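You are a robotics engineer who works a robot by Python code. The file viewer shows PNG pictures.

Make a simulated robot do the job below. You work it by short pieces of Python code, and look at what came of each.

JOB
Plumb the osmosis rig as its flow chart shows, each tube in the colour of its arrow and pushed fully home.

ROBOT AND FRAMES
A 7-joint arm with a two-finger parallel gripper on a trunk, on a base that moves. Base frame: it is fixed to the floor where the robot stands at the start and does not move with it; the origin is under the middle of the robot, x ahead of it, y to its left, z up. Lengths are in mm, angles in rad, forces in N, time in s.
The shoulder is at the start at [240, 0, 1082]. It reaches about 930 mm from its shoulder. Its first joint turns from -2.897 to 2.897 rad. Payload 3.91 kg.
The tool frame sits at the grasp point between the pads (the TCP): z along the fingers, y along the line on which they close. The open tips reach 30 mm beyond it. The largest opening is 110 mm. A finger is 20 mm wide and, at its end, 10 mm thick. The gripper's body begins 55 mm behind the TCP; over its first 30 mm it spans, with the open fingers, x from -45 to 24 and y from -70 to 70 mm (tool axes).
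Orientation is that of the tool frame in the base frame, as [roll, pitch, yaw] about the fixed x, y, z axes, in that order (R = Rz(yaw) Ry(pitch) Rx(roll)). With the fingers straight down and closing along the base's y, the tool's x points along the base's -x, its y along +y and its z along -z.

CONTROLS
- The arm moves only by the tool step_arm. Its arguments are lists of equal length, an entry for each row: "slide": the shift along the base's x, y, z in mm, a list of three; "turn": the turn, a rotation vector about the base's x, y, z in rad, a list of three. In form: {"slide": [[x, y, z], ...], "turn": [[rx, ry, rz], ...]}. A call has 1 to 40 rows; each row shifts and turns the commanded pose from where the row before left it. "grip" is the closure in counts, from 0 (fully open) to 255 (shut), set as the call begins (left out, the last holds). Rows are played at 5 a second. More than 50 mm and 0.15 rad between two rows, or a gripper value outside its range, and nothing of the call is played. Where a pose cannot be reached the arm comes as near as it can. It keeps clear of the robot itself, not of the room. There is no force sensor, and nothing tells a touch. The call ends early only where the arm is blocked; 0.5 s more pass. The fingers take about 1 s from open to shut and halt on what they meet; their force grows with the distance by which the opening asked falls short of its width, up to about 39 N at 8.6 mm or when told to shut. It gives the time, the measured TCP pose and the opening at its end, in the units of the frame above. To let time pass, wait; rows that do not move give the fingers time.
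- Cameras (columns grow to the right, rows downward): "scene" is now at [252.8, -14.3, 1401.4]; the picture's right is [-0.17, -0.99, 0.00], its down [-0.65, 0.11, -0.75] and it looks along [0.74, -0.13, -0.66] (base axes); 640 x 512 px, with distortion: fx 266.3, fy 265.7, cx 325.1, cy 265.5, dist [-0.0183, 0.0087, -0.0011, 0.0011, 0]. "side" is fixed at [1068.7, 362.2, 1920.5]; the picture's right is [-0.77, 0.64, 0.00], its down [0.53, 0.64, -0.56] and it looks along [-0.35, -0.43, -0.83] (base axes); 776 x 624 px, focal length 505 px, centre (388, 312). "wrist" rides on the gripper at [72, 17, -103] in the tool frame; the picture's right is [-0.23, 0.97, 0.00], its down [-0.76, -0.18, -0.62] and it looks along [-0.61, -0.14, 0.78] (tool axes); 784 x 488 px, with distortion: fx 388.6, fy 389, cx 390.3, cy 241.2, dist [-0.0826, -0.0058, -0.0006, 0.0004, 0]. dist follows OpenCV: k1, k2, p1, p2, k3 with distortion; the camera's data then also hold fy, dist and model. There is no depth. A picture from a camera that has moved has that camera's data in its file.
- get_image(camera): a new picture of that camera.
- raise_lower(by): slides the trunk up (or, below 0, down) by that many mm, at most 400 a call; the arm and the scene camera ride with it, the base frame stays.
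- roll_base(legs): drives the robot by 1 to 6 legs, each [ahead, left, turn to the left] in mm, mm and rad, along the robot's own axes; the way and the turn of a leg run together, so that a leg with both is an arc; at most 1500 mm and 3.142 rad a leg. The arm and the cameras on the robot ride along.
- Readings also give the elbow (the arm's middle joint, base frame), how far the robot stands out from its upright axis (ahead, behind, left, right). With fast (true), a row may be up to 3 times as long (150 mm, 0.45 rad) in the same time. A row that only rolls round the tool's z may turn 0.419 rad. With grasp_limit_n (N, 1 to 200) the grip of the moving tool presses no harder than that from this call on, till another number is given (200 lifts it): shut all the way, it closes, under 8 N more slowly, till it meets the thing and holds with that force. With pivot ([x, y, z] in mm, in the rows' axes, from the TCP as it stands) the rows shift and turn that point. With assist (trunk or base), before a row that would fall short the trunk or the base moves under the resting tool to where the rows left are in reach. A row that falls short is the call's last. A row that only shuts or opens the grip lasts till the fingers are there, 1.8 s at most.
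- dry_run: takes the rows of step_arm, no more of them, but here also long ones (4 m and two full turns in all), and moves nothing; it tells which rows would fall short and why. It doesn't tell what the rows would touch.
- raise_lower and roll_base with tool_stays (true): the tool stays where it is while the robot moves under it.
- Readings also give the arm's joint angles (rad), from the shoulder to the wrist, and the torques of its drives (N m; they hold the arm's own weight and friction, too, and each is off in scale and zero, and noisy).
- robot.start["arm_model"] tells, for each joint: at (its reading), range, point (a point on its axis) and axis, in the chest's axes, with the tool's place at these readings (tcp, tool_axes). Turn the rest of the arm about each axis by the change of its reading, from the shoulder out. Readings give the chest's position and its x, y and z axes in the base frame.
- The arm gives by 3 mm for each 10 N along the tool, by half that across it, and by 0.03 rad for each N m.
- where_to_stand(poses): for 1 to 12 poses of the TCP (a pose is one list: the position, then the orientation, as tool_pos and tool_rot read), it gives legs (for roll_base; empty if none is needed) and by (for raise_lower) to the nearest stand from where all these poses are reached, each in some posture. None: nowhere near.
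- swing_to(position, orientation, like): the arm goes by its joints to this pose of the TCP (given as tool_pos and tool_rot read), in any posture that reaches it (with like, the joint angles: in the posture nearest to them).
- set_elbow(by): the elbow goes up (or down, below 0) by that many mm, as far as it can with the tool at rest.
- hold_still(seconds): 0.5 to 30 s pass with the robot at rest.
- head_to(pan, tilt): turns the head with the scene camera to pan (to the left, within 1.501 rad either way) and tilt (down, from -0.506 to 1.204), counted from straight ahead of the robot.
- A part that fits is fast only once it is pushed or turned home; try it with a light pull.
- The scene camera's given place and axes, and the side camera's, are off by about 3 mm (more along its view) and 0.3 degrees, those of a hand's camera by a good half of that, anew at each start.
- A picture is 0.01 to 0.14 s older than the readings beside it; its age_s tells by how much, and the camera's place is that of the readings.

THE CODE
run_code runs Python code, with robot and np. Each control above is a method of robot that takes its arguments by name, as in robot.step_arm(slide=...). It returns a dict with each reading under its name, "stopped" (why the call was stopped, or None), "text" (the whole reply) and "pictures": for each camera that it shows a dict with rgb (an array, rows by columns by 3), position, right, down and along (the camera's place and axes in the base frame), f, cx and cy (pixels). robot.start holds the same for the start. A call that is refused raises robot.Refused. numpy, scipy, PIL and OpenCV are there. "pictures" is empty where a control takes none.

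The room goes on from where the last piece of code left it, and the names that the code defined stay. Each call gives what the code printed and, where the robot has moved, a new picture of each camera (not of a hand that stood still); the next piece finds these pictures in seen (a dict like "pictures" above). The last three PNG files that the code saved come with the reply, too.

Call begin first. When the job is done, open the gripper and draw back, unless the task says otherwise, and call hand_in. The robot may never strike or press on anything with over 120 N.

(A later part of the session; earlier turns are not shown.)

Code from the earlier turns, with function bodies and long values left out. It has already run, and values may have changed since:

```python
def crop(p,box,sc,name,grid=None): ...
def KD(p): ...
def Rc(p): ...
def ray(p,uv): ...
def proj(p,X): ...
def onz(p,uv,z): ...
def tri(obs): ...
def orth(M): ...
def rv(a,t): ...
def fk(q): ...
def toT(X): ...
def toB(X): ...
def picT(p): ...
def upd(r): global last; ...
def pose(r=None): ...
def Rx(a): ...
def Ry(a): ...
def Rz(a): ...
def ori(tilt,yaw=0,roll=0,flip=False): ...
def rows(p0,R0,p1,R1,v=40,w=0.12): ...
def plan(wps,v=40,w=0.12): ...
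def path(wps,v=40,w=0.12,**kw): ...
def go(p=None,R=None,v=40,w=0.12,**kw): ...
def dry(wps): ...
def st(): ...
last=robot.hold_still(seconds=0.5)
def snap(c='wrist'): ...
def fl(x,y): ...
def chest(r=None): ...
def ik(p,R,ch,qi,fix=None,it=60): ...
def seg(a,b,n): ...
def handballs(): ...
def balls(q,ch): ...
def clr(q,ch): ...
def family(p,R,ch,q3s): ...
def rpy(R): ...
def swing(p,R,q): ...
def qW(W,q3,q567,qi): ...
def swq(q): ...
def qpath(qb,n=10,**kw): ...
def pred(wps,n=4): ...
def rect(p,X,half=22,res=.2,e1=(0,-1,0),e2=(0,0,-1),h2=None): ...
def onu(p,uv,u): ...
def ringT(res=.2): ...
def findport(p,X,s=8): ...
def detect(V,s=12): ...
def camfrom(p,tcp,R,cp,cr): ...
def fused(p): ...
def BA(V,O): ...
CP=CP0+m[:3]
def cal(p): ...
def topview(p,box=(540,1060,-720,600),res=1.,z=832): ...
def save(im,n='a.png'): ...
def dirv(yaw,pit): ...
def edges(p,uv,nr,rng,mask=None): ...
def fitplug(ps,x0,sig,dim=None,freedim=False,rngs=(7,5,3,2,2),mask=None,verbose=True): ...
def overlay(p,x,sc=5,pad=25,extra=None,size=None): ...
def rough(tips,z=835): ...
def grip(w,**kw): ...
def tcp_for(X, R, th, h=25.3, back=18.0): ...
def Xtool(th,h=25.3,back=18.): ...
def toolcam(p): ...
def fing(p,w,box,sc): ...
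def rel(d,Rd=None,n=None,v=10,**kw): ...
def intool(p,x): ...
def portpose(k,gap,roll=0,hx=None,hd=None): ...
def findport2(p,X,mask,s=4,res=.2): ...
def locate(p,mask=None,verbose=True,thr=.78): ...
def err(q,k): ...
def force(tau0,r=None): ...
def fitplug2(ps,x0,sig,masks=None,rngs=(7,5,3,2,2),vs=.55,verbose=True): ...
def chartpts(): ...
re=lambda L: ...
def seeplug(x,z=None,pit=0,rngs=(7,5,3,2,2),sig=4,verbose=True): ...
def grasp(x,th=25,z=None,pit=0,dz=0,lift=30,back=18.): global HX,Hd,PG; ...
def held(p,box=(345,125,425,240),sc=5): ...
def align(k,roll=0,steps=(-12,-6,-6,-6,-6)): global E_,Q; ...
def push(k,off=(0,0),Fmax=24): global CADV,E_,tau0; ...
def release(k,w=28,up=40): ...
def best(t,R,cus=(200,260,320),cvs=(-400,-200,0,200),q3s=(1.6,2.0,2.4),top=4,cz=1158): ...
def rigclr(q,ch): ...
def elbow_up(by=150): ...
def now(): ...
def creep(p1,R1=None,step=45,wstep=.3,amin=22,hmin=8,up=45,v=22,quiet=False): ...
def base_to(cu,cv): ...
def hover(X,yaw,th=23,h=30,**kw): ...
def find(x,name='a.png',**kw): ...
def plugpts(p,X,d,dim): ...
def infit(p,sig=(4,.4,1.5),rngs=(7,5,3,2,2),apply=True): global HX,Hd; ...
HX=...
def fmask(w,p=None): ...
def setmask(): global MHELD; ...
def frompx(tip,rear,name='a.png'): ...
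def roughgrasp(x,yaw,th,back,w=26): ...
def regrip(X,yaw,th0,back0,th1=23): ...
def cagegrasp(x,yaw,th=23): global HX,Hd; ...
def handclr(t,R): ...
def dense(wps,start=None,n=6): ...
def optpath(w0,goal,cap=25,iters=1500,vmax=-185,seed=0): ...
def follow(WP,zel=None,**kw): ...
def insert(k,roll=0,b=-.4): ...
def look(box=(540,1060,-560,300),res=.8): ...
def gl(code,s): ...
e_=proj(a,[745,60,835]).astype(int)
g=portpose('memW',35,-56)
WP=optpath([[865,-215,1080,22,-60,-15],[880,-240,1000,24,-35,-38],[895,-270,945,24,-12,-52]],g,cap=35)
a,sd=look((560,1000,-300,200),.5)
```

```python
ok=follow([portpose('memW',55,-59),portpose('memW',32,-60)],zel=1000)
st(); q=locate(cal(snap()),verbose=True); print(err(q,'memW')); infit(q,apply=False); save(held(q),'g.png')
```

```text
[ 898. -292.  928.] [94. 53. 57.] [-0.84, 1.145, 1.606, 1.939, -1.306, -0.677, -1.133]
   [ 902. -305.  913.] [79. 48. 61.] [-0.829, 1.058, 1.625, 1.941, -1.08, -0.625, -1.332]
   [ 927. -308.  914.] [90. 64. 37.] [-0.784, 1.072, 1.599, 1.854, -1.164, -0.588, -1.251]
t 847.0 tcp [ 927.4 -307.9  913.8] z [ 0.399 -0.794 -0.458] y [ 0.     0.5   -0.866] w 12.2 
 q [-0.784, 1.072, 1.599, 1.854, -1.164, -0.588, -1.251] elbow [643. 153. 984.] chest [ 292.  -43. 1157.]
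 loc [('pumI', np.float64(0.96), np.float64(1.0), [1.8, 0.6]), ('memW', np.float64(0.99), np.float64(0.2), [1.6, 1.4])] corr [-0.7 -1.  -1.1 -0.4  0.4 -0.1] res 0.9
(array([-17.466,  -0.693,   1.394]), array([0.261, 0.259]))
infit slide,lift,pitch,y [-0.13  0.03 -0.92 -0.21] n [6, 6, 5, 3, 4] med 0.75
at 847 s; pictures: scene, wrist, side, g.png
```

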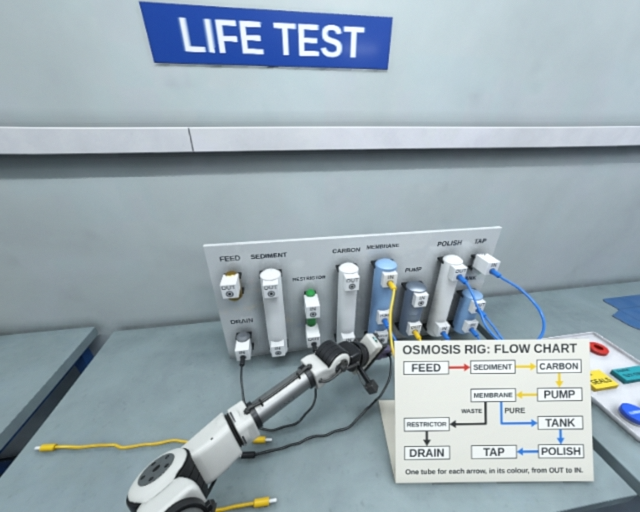

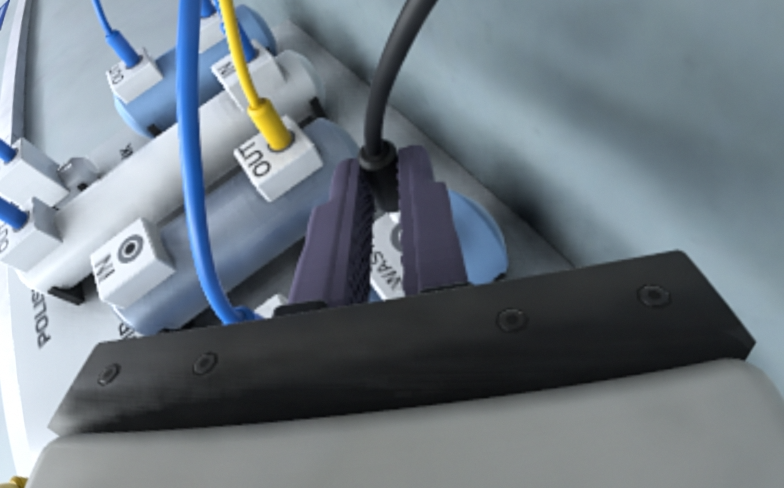

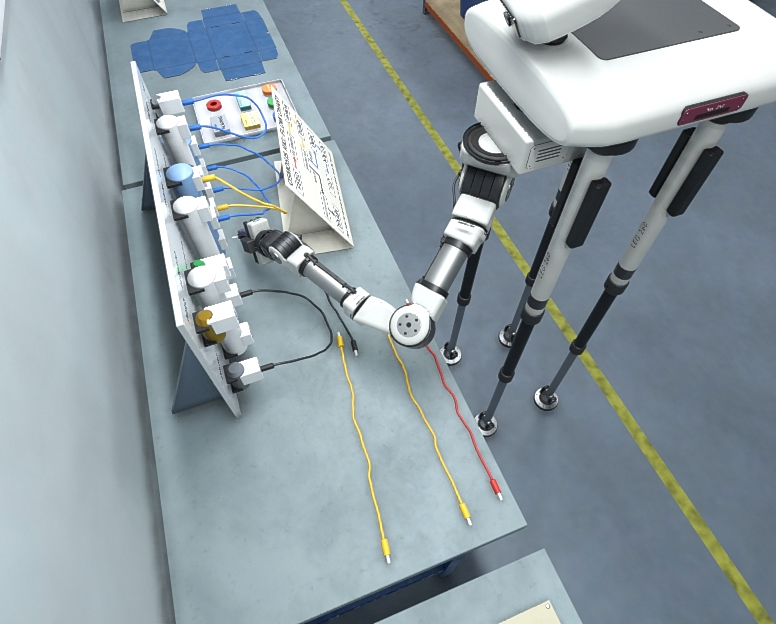

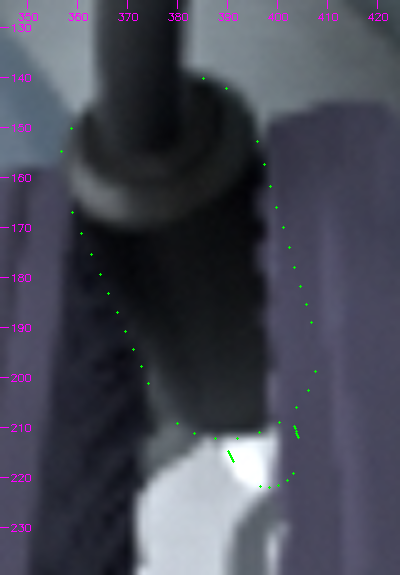

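```python
ray_=(HX-CP)/np.linalg.norm(HX-CP); print(HX,ray_); HX=HX+1.2*ray_*[1,0,1]
print(insert('memW',-60)); st()
```

```text
[-12.041   0.     30.991] [-0.521 -0.116  0.845]
  e [-11.96  -0.09  -0.79] [ 0.15 -0.3 ]
 loc [('pumI', np.float64(0.95), np.float64(1.0), [0.8, 1.0]), ('memW', np.float64(0.98), np.float64(0.3), [1.2, 1.4])] corr [-0.3 -0.8 -1.2 -0.8  0.7  0.3] res 1.2
  e [-5.34 -0.17  0.23] [-0.14  0.1 ]
[98.601 73.637 24.262]
  cmd 5.0 e [ 2.9 -0.7 -0.2] [-0.1 -0.1] F [ 5.3 -3.9  0.3] w 12.2
  cmd 14.0 e [10.5  0.4  0. ] [-0.3 -0.1] F [ 9.5 -5.8 -1.4] w 12.2
  cmd 21.0 e [15.9 -0.2 -0.1] [-0.4 -0.2] F [14.7 -8.1 -1.3] w 12.2
  cmd 24.0 e [15.6  0.  -0.2] [-0.5 -0.4] F [19.5 -8.4 -1.1] w 12.2
  cmd 27.0 e [16.2 -0.5 -0. ] [-1.  -0.5] F [ 30.5 -14.1  -1.6] w 12.2
  cmd 30.0 e [15.8 -0.4 -0.7] [-1.4 -0.9] F [ 38.5 -18.1  -1.2] w 12.2
depth 15.819204530228486
  cmd 13.3 e [15.7 -0.4 -0.4] [-0.   0.3] F [-1.  -1.7 -2. ] w 12.2
  cmd 11.8 e [15.6 -0.5 -0.5] [0.  0.3] F [-5.3  1.3 -1.2] w 12.2
  cmd 15.8 e [15.4 -0.5 -0.5] [-0.1  0.2] F [ 1.1  0.1 -2.4] w 12.2
OK
[121.603  85.143  21.835]
True
t 859.9 tcp [ 941.7 -276.1  930.1] z [ 0.391 -0.798 -0.458] y [ 0.004  0.499 -0.866] w 28.3 
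 q [-0.834, 1.112, 1.576, 1.838, -1.326, -0.6, -1.119] elbow [639. 171. 995.] chest [ 291.  -43. 1158.]
at 860 s; pictures: scene, wrist, side, al.png, p.png, r.png
```

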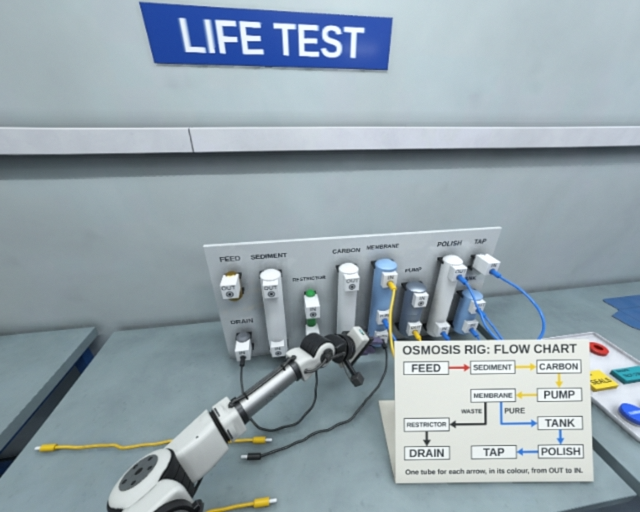

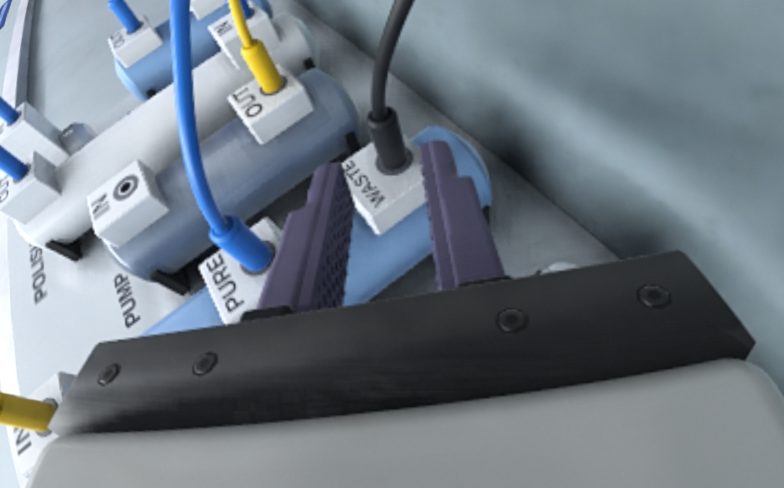

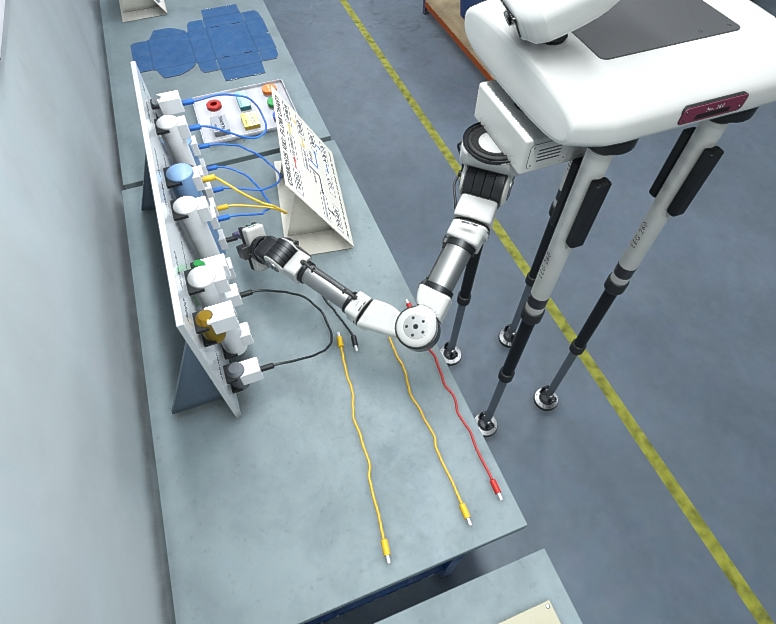

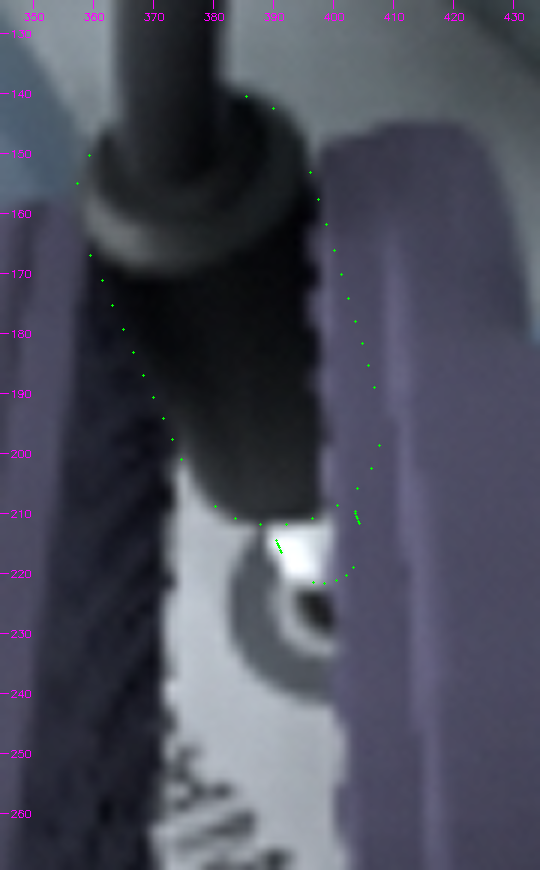

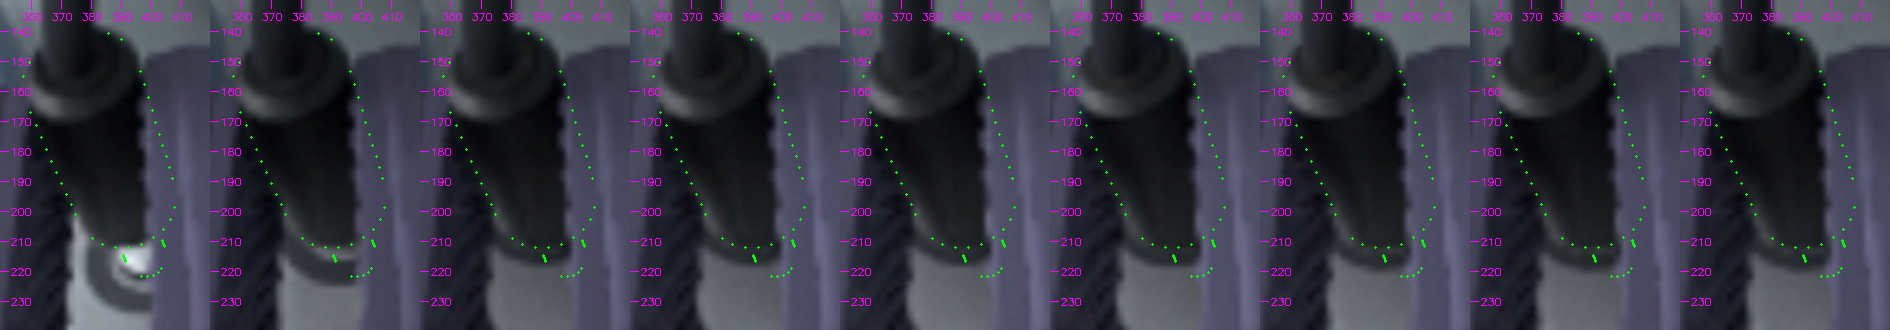

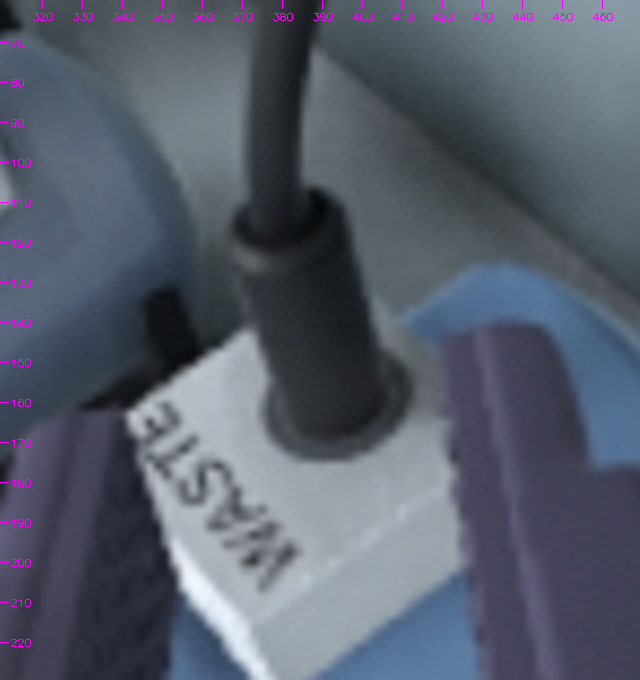

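```python
ok=follow([((895,-235,965),ori(23,-5,-50)),((850,-160,1040),ori(22,0,-20)),((790,-60,1080),ori(22,30,0))],zel=1030,quiet=True)
a,sd=look((560,1000,-300,200),.5); st(); print(now())
```

```text
t 868.6 tcp [ 790.3  -58.4 1079.1] z [ 0.325  0.19  -0.926] y [-0.501  0.866  0.001] w 28.3 
 q [-1.077, 1.892, 1.356, 2.314, -1.576, -1.592, -1.799] elbow [ 586.  240. 1277.] chest [ 291.  -42. 1157.]
[204.016 133.96  146.004]
at 869 s; pictures: scene, wrist, side, a.png
```

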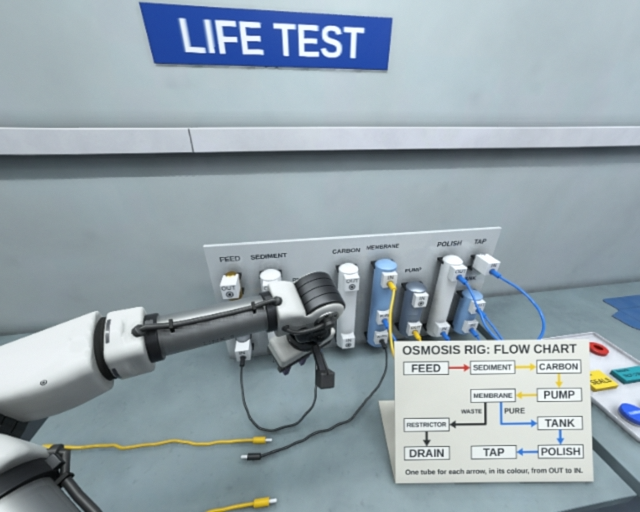

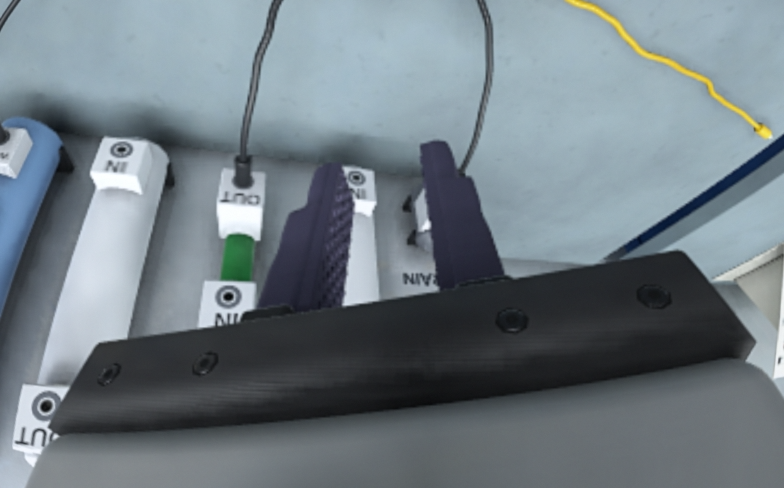

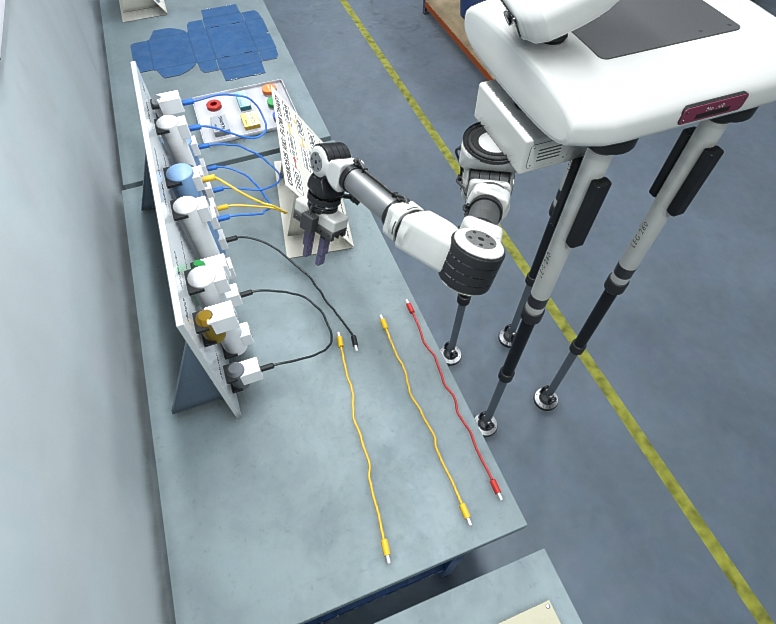

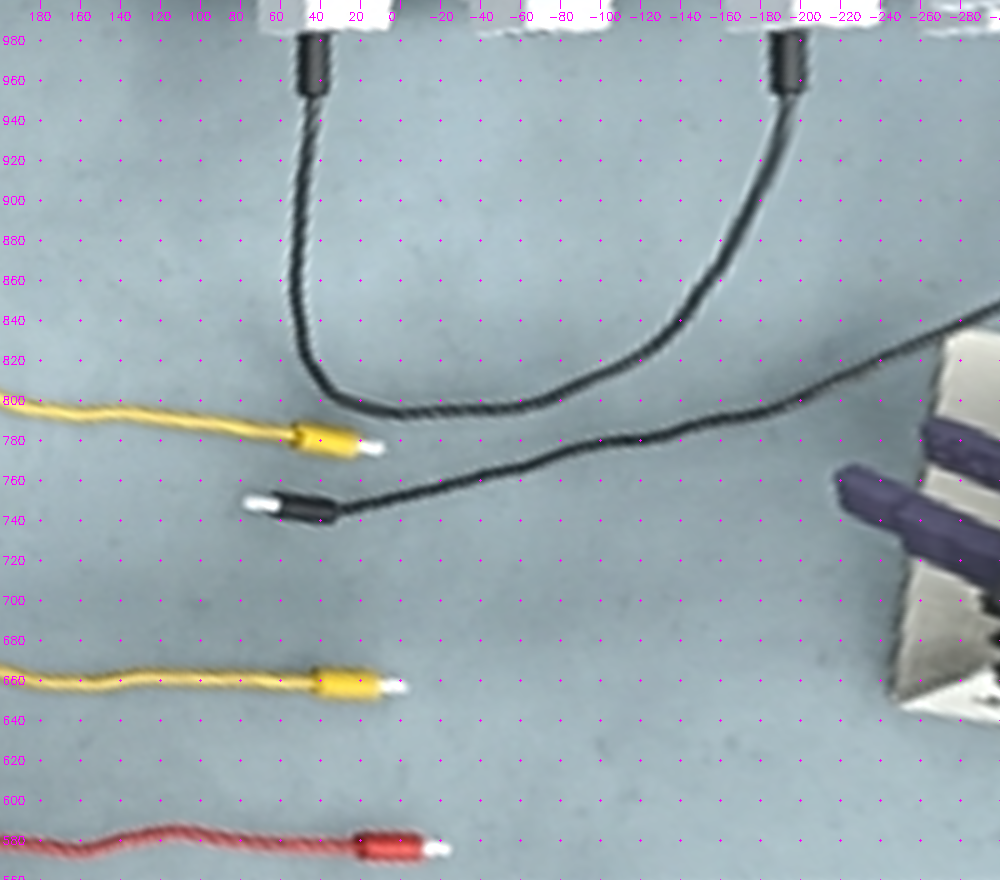

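```python
tH,RH=hover((748,62),84,th=23,h=0)
best(tH,RH,cus=(130,200),cvs=(-40,60,160),q3s=(1.6,2.0),top=12)
```

```text
[167. 147.] 130 -40 [-0.89  1.25  1.6   1.73 -0.94 -1.86 -2.26]
    [167. 147.] 200 160 [-0.52  1.21  1.6   1.83 -1.06 -2.01 -2.73]
    [167. 147.] 200 60 [-0.66  1.73  2.    1.94 -1.4  -1.49 -2.77]
    [167. 147.] 200 160 [-0.4   1.72  2.    1.83 -1.5  -1.51 -2.88]
    [167. 147.] 130 160 [-0.43  1.3   1.6   1.57 -1.09 -1.89 -2.59]
    [167. 147.] 130 60 [-0.57  1.7   2.    1.69 -1.44 -1.47 -2.6 ]
    [167. 147.] 130 60 [-0.67  1.27  1.6   1.69 -1.01 -1.89 -2.44]
    [167. 147.] 130 -40 [-0.78  1.71  2.    1.73 -1.37 -1.43 -2.45]
    [167. 147.] 200 -40 [-1.04  1.12  1.6   1.99 -0.85 -2.   -2.3 ]
    [167. 147.] 200 -40 [-0.9   1.73  2.    1.99 -1.32 -1.45 -2.59]
    [167. 147.] 130 160 [-0.34  1.69  2.    1.57 -1.51 -1.5  -2.69]
at 869 s; pictures: none, as the robot has not moved
```

```python
base_to(200,-40)
tH,RH=hover((748,62),84,th=23,h=30)
WP=[((735,20,1000),ori(22,65)),(tH+[0,0,50],RH),(tH,RH)]
c=pred(WP); print(dry(WP))
if c is not None and c.min()>35:
    grip(22); path(WP[:2],v=30); print(now()); creep(tH,RH,up=0,v=15)
    x=find((748,62,84)); print(x); st()
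```

```text
t 870.0 tcp [ 697.1  -56.6 1079.6] z [ 0.327  0.188 -0.926] y [-0.496  0.868  0.001] w 28.3 
 q [-1.077, 1.892, 1.356, 2.314, -1.576, -1.593, -1.798] elbow [ 496.  239. 1281.] chest [ 198.  -42. 1158.]
pred [ 735.   20. 1000.] [-1.05  1.44  1.41  2.15 -1.21 -2.   -2.12] [204. 167.]
pred [745.  36. 932.] [-1.03  1.35  1.53  2.03 -1.11 -2.01 -2.38] [180. 157.]
pred [745.  36. 882.] [-1.04  1.22  1.58  2.   -0.95 -2.   -2.34] [171. 150.]
every row is in reach
[177.554 154.588 162.419]
   [746.  35. 907.] [176. 153. 163.] [-0.981, 1.717, 1.815, 2.021, -1.363, -1.611, -2.524]
   [744.  37. 882.] [171. 150. 164.] [-0.97, 1.677, 1.861, 2.011, -1.309, -1.595, -2.538]
fit [752.29  65.37 827.2   82.17  -0.  ] +- [0.1 0.2 0.  0.3 0. ] med px 0.12
[752.292  65.374 827.2    82.171  -0.   ]
t 875.5 tcp [744.   37.2 882. ] z [ 0.041  0.394 -0.918] y [-0.995  0.104  0.001] w 22.3 
 q [-0.97, 1.679, 1.861, 2.011, -1.309, -1.597, -2.538] elbow [ 534.  231. 1183.] chest [ 199.  -40. 1152.]
at 875 s; pictures: scene, wrist, side, a.png
```

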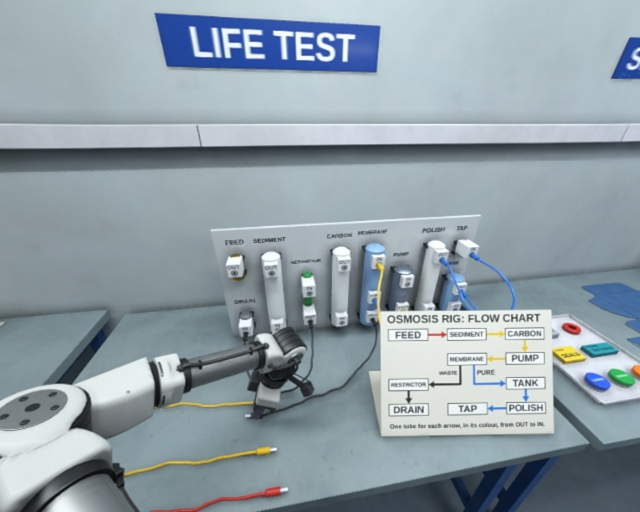

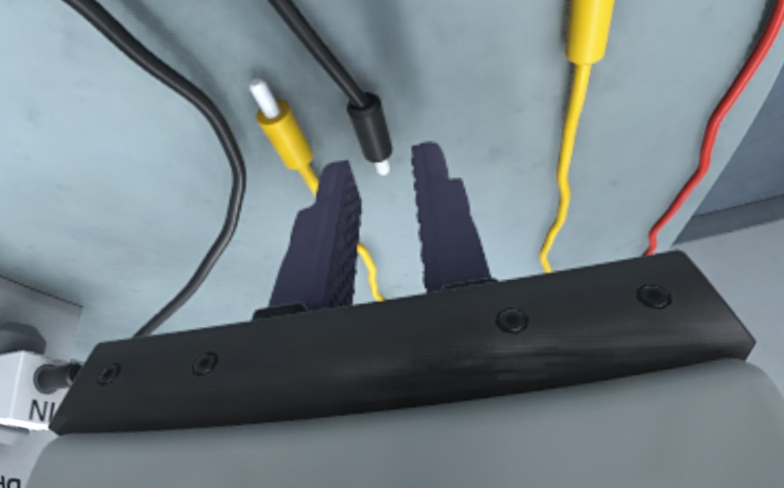

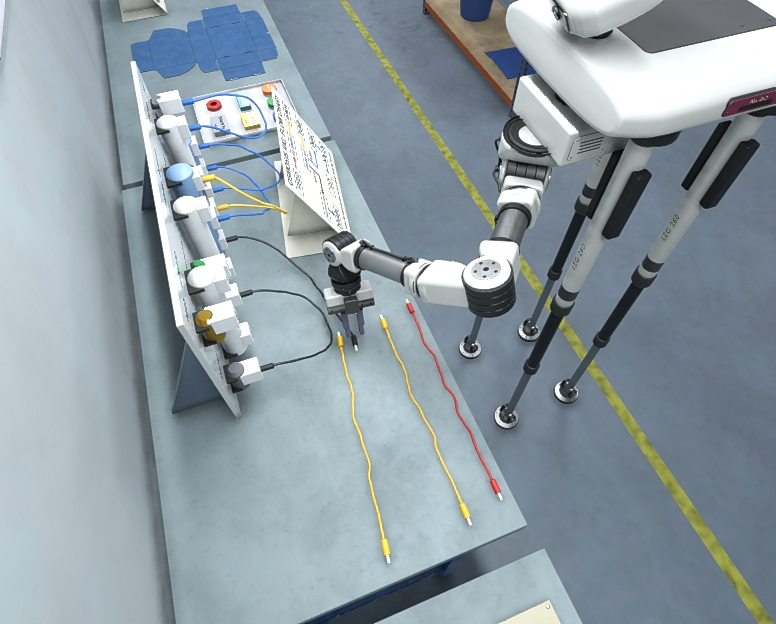

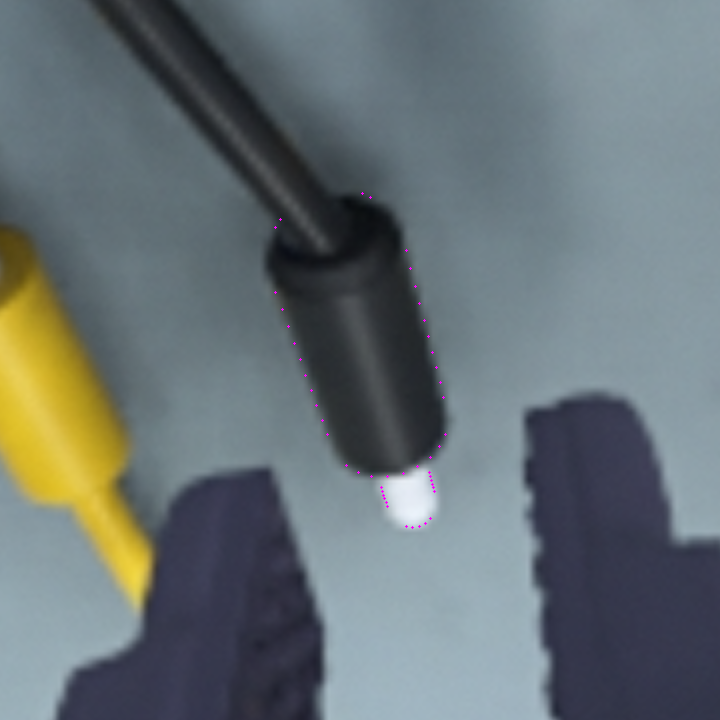

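```python
grasp(x,th=23,dz=-.3,lift=22,back=18); setmask(); print(HX)
ok=last['gripper_width']>11 and follow([((775,-20,960),ori(22,65,0)),((790,-90,1050),ori(22,30,0))],quiet=True)
if ok:
    base_to(280,-40)
    ok=follow([portpose('resI',35,0)],quiet=True)
    st(); q=locate(cal(snap()),verbose=True); print(err(q,'resI')); infit(q,apply=False); save(held(q),'h.png')
```

```text
fit [752.3   65.39 827.2   82.16  -0.  ] +- [0.1 0.2 0.  0.3 0. ] med px 0.1
fit [753.41  64.39 827.2   82.7   -0.  ] +- [0.1 0.2 0.  0.3 0. ] med px 0.32
fit [752.81  64.57 827.2   82.39  -0.  ] +- [0.1 0.2 0.  0.3 0. ] med px 0.24
in tool [-14.849  -0.046  33.877] [-0.922 -0.     0.387] tcp [749.06   38.026 852.681]
width 12.0
[-14.849   0.     33.877]
t 887.1 tcp [ 870.6  -87.6 1051.8] z [ 0.321  0.186 -0.929] y [-0.5    0.866  0.001] w 12.1 
 q [-0.855, 1.873, 1.513, 2.023, -1.489, -1.543, -1.717] elbow [ 635.  195. 1260.] chest [ 281.  -41. 1152.]
t 889.9 tcp [ 919.  -116.4 1054.8] z [ 0.386  0.001 -0.923] y [-0.003  1.    -0.001] w 12.1 
 q [-0.822, 1.803, 1.491, 1.902, -1.459, -1.391, -1.133] elbow [ 647.  187. 1237.] chest [ 281.  -41. 1151.]
 loc [('carI', np.float64(0.94), np.float64(1.0), [0.4, -1.3]), ('resI', np.float64(0.97), np.float64(0.3), [0.7, -0.6]), ('sedI', np.float64(0.93), np.float64(1.0), [1.5, -1.8])] corr [ 0.8 -0.8  0.2 -0.3 -0.7 -1.3] res 0.6
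(array([-20.368,   0.772,  -0.597]), array([ 0.034, -0.035]))
infit slide,lift,pitch,y [-0.3  -0.32  1.16 -0.24] n [4, 6, 5, 2, 4] med 0.55
at 890 s; pictures: scene, wrist, side, g.png, h.png
```

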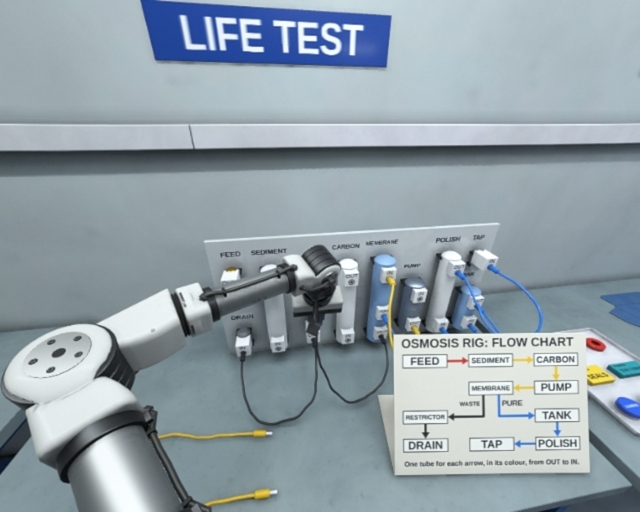

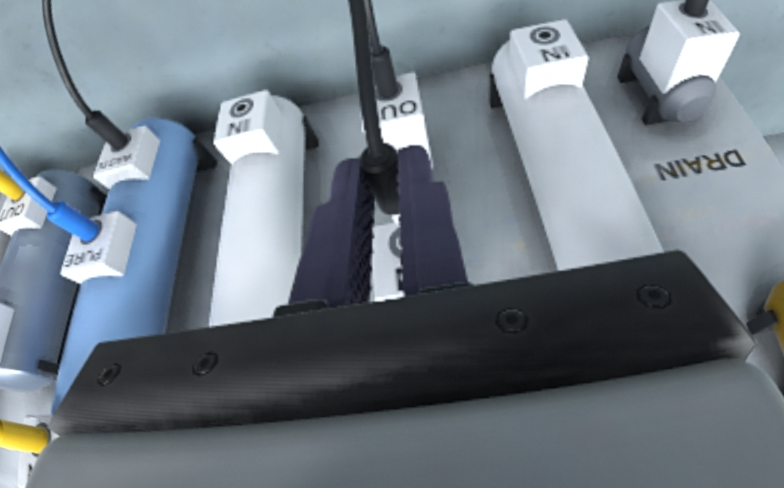

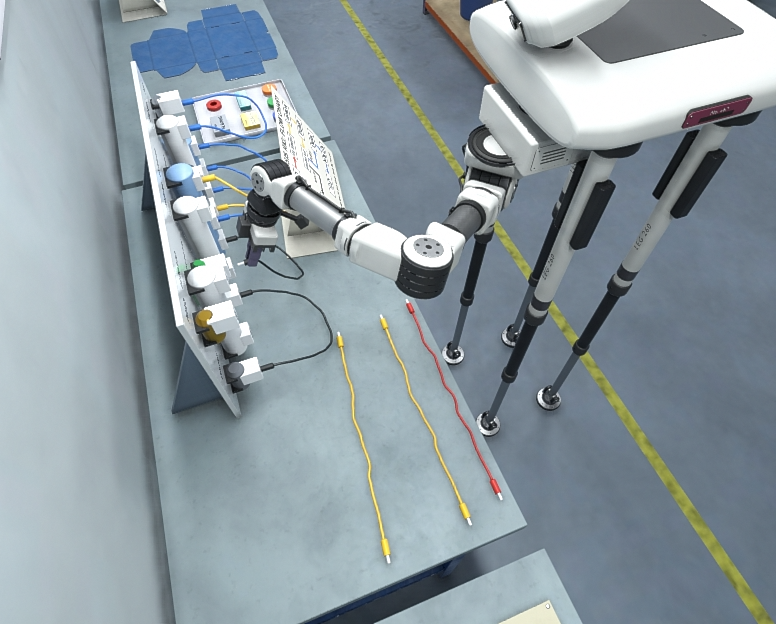

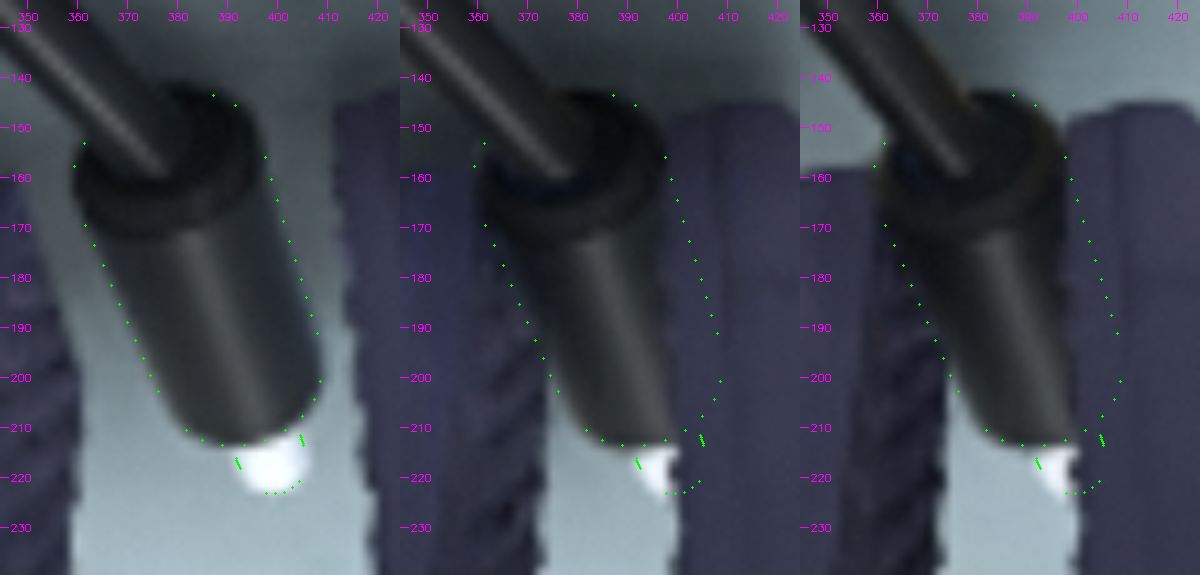

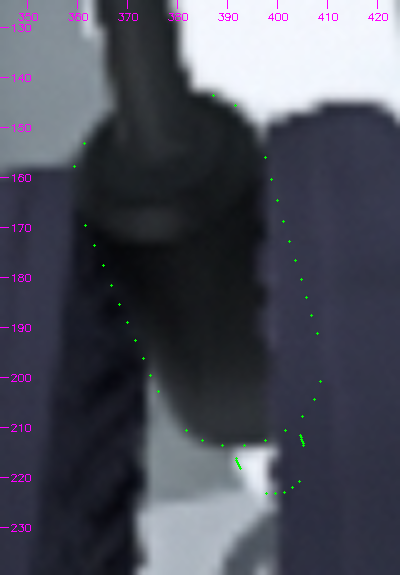

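```python
ray_=(HX-CP)/np.linalg.norm(HX-CP); HX=HX-.5*ray_*[1,0,1]
print(insert('resI',0)); st()
```

```text
e [-11.83  -0.71   0.06] [0.13 0.04]
 loc [('carI', np.float64(0.93), np.float64(1.0), [-0.8, -0.7]), ('resI', np.float64(0.98), np.float64(0.3), [-0.3, 0.2]), ('sedI', np.float64(0.94), np.float64(1.0), [0.5, -0.7])] corr [ 0.8  0.1 -0.6 -0.3 -0.4  0. ] res 0.3
  e [-5.69 -0.03  0.31] [ 0.09 -0.06]
[168.148 121.29   26.918]
  cmd 5.0 e [ 4.1  0.1 -0.3] [ 0.1 -0.3] F [2.4 0.2 0.6] w 12.1
  cmd 14.0 e [10.2 -0.3 -0.3] [ 0.1 -0.5] F [ 9.8 -1.1 -1.5] w 12.1
  cmd 21.0 e [15.2 -0.2 -0.4] [ 0.2 -0.9] F [16.2 -3.6 -1.6] w 12.1
  cmd 24.0 e [15.3 -0.1 -0.4] [ 0.1 -1.2] F [25.5 -6.9 -2.4] w 12.1
depth 15.279809396561982
  cmd 12.8 e [15.  -0.3 -0.2] [-0.1  0.3] F [-4.8  1.6 -1.4] w 12.1
  cmd 15.3 e [15.2 -0.1 -0.2] [0.  0.1] F [-0.3  0.6 -0.6] w 12.1
OK
[194.511 134.09   24.942]
True
t 899.9 tcp [ 938.8 -118.2 1092. ] z [ 0.388 -0.004 -0.922] y [-0.001  1.    -0.004] w 28.0 
 q [-0.791, 1.831, 1.445, 1.812, -1.506, -1.429, -1.072] elbow [ 652.  178. 1251.] chest [ 281.  -40. 1153.]
at 900 s; pictures: scene, wrist, side, al.png, p.png, r.png
```

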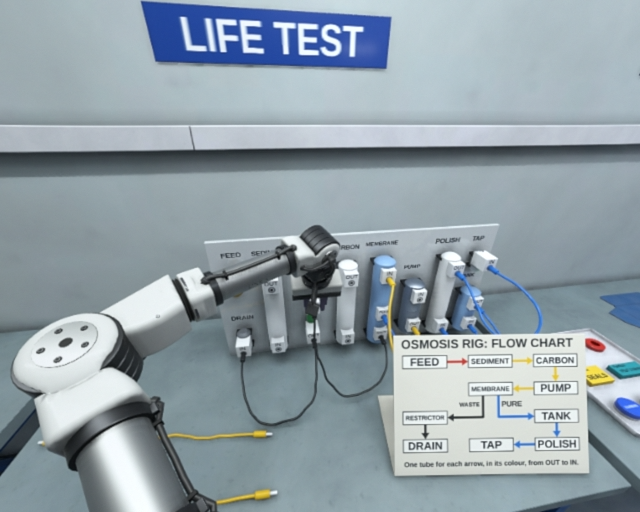

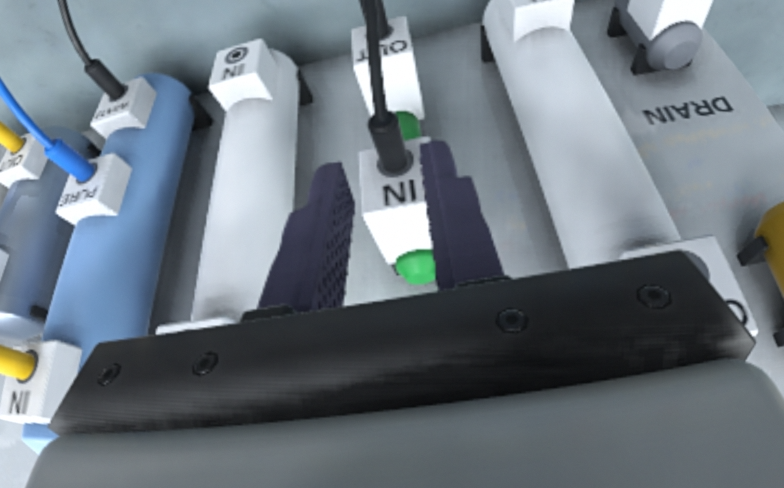

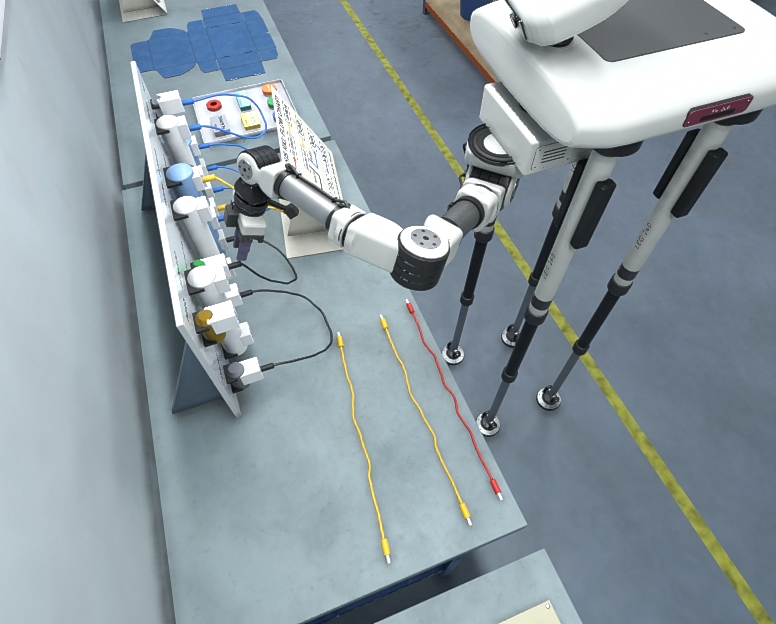

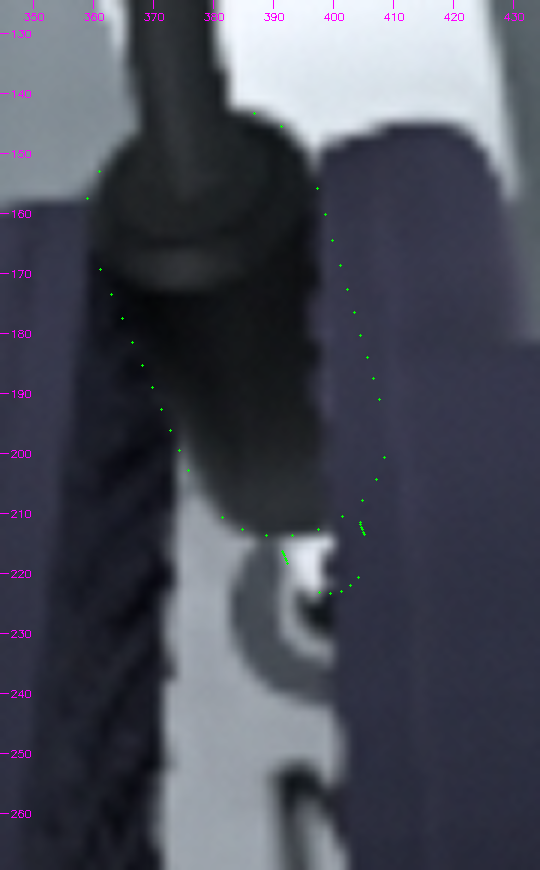

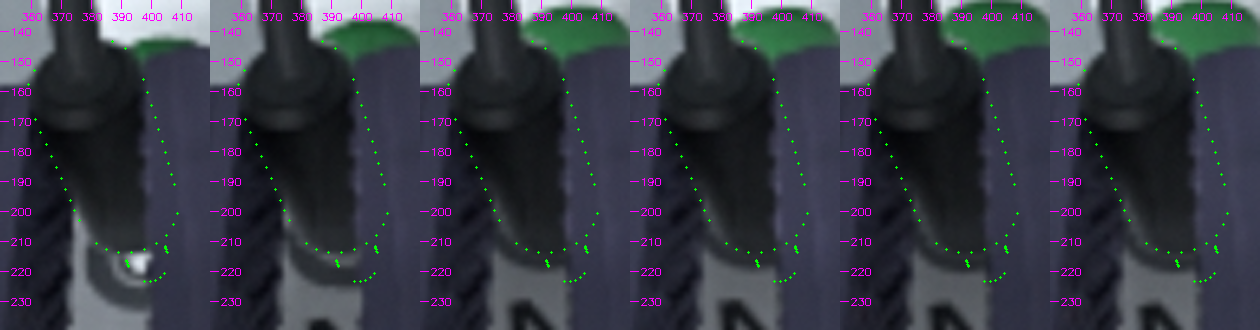

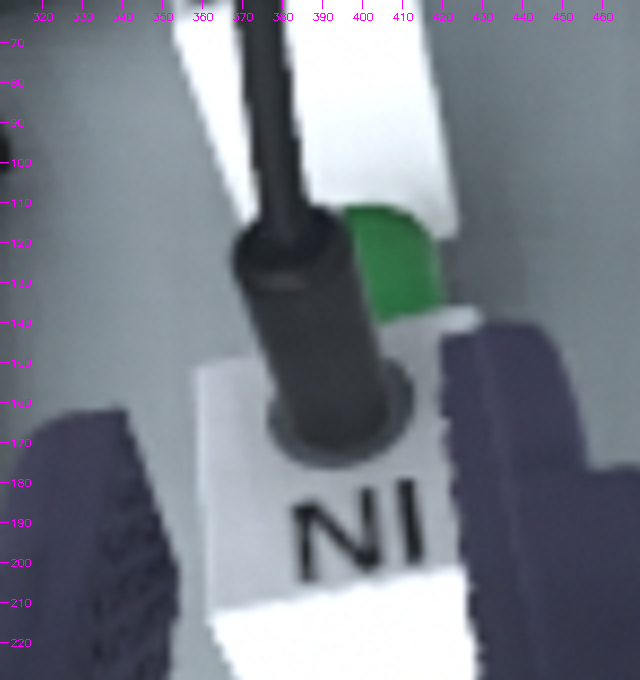

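```python
go((850,-60,1150),ori(22,-40,0),v=25)
base_to(100,-20)
tH,RH=hover((579,-8),-91,th=23,h=30)
WP=[((610,10,1050),ori(22,-75)),(tH+[0,0,60],RH),(tH,RH)]
c=pred(WP); print(dry(WP))
if c is not None and c.min()>35:
    grip(24); path(WP[:2],v=30); print(now()); creep(tH,RH,up=0,v=15)
    x=find((579,-8,-91)); print(x); st()
```

```text
t 903.4 tcp [ 669.2  -39.7 1150.2] z [ 0.292 -0.237 -0.926] y [0.64  0.768 0.005] w 28.0 
 q [-1.098, 1.745, 1.168, 1.997, -1.791, -1.485, -0.286] elbow [ 395.  277. 1227.] chest [ 102.  -20. 1152.]
pred [ 610.   10. 1050.] [-1.24  1.32  1.17  2.13 -1.73 -1.69  0.42] [367. 275.]
pred [579.  18. 942.] [-1.27  0.84  1.17  2.17 -1.43 -1.99  0.81] [364. 277.]
pred [579.  18. 882.] [-1.35  0.7   1.27  2.15 -1.25 -1.98  0.95] [347. 264.]
every row is in reach
[364.835 277.045 329.158]
   [579.  20. 911.] [355. 270. 329.] [-1.415, 1.253, 1.555, 2.168, -1.611, -1.492, 0.836]
   [580.  15. 883.] [343. 260. 328.] [-1.419, 1.215, 1.614, 2.154, -1.548, -1.464, 0.855]
fit [580.93  -7.07 827.2  -90.91  -0.  ] +- [0.1 0.2 0.  0.3 0. ] med px 0.15
[580.935  -7.069 827.2   -90.906  -0.   ]
t 909.5 tcp [580.1  14.6 883.3] z [-0.005 -0.389 -0.921] y [ 1.    -0.019  0.002] w 24.1 
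 q [-1.419, 1.215, 1.614, 2.154, -1.548, -1.464, 0.855] elbow [ 290.  305. 1027.] chest [ 102.  -20. 1153.]
at 910 s; pictures: scene, wrist, side, a.png
```

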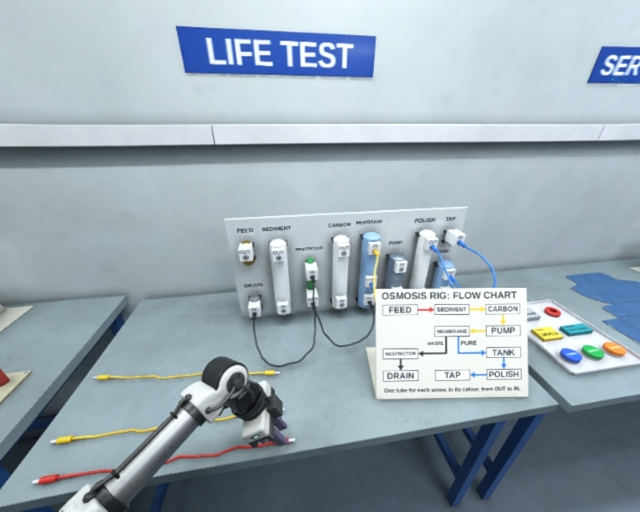

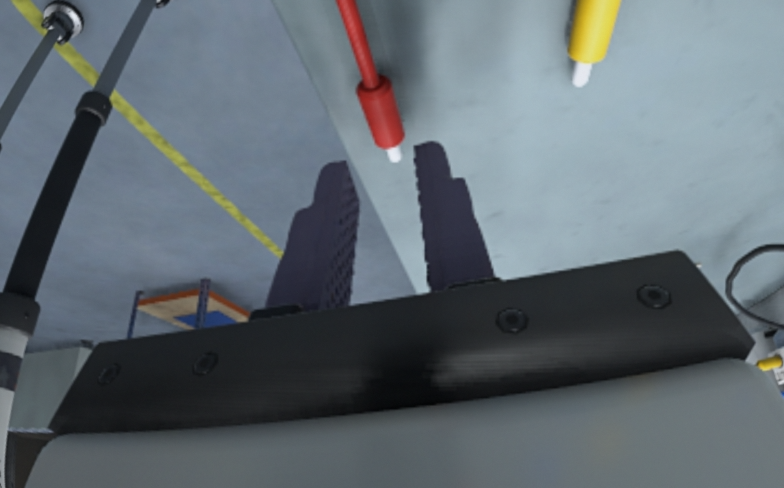

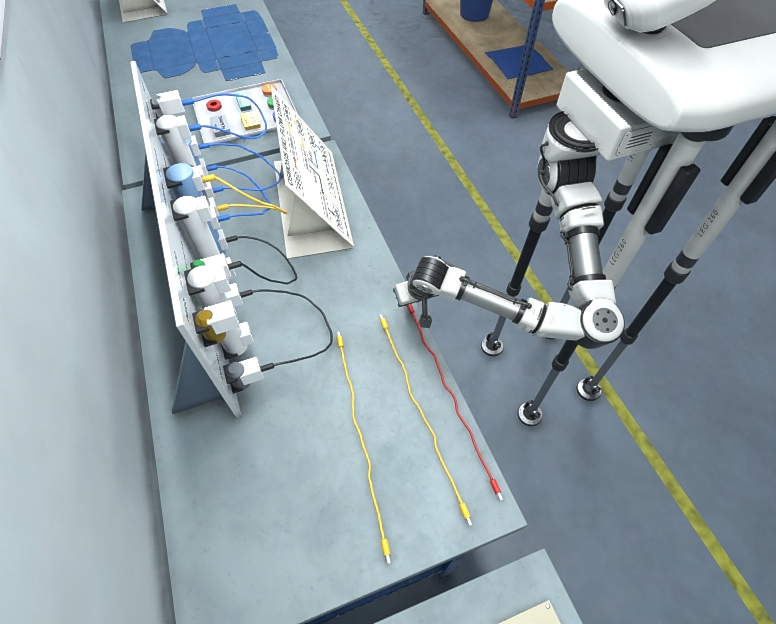

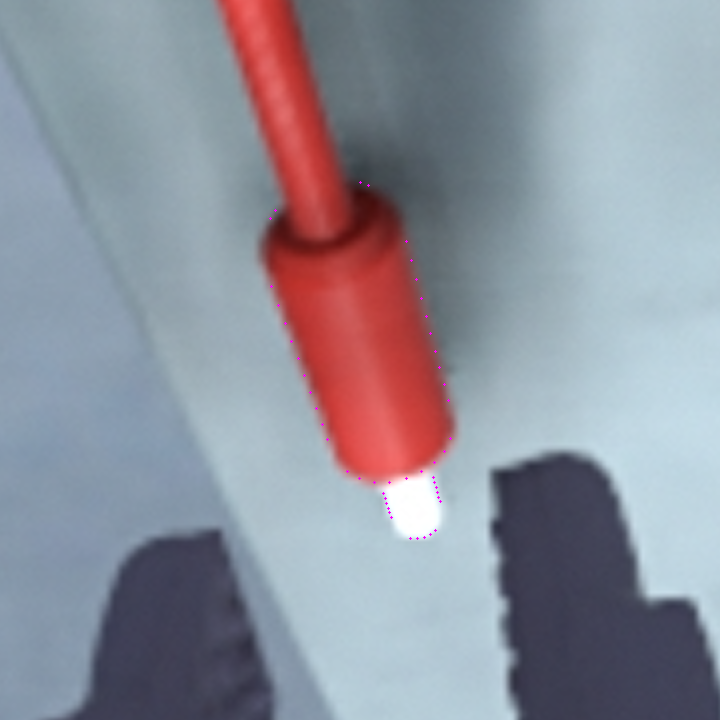

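```python
grasp(x,th=23,dz=-.3,lift=25,back=18); setmask(); st()
WP=[((600,25,1000),ori(20,-88,10)),((625,100,1200),ori(20,-85,30)),((645,170,1385),ori(20,-85,45))]
d_=dry(WP); print(pred(WP),d_)
if last['gripper_width']>11 and 'every row' in d_:
    path(WP,v=22,w=.08); upd(robot.hold_still(seconds=1)); a,sd=look((540,1060,-300,600)); st()
```

```text
fit [580.95  -7.   827.2  -90.85  -0.  ] +- [0.1 0.2 0.  0.3 0. ] med px 0.21
fit [580.33  -8.56 827.2  -90.79   0.  ] +- [0.1 0.2 0.  0.3 0. ] med px 0.16
fit [581.06  -7.96 827.2  -90.81   0.  ] +- [0.1 0.2 0.  0.3 0. ] med px 0.19
in tool [-13.997  -1.136  33.418] [-0.918 -0.004  0.397] tcp [582.722  18.125 852.317]
width 12.3
t 913.3 tcp [581.6  18.3 877.2] z [-0.011 -0.396 -0.918] y [ 1.    -0.009 -0.008] w 12.3 
 q [-1.419, 1.211, 1.621, 2.135, -1.555, -1.461, 0.864] elbow [ 290.  303. 1022.] chest [ 103.  -20. 1152.]
pred [ 600.   25. 1000.] [-1.44  1.9   1.62  2.23 -1.96 -0.97  0.87] [355. 271.]
pred [ 625.  100. 1200.] [-1.69  1.96  1.17  2.07 -2.13 -1.09  1.07] [420. 326.]
pred [ 645.  170. 1385.] [-1.75  2.14  1.02  1.66 -2.38 -1.14  1.4 ] [538. 462.]
[355.346 271.02 ] every row is in reach
t 920.0 tcp [ 645.8  169.  1386.8] z [ 0.689 -0.28  -0.668] y [0.707 0.057 0.705] w 12.3 
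 q [-1.388, 1.749, 0.675, 1.663, -1.833, -1.581, 1.14] elbow [ 288.  318. 1243.] chest [ 103.  -20. 1154.]
at 920 s; pictures: scene, wrist, side, g.png, a.png
```

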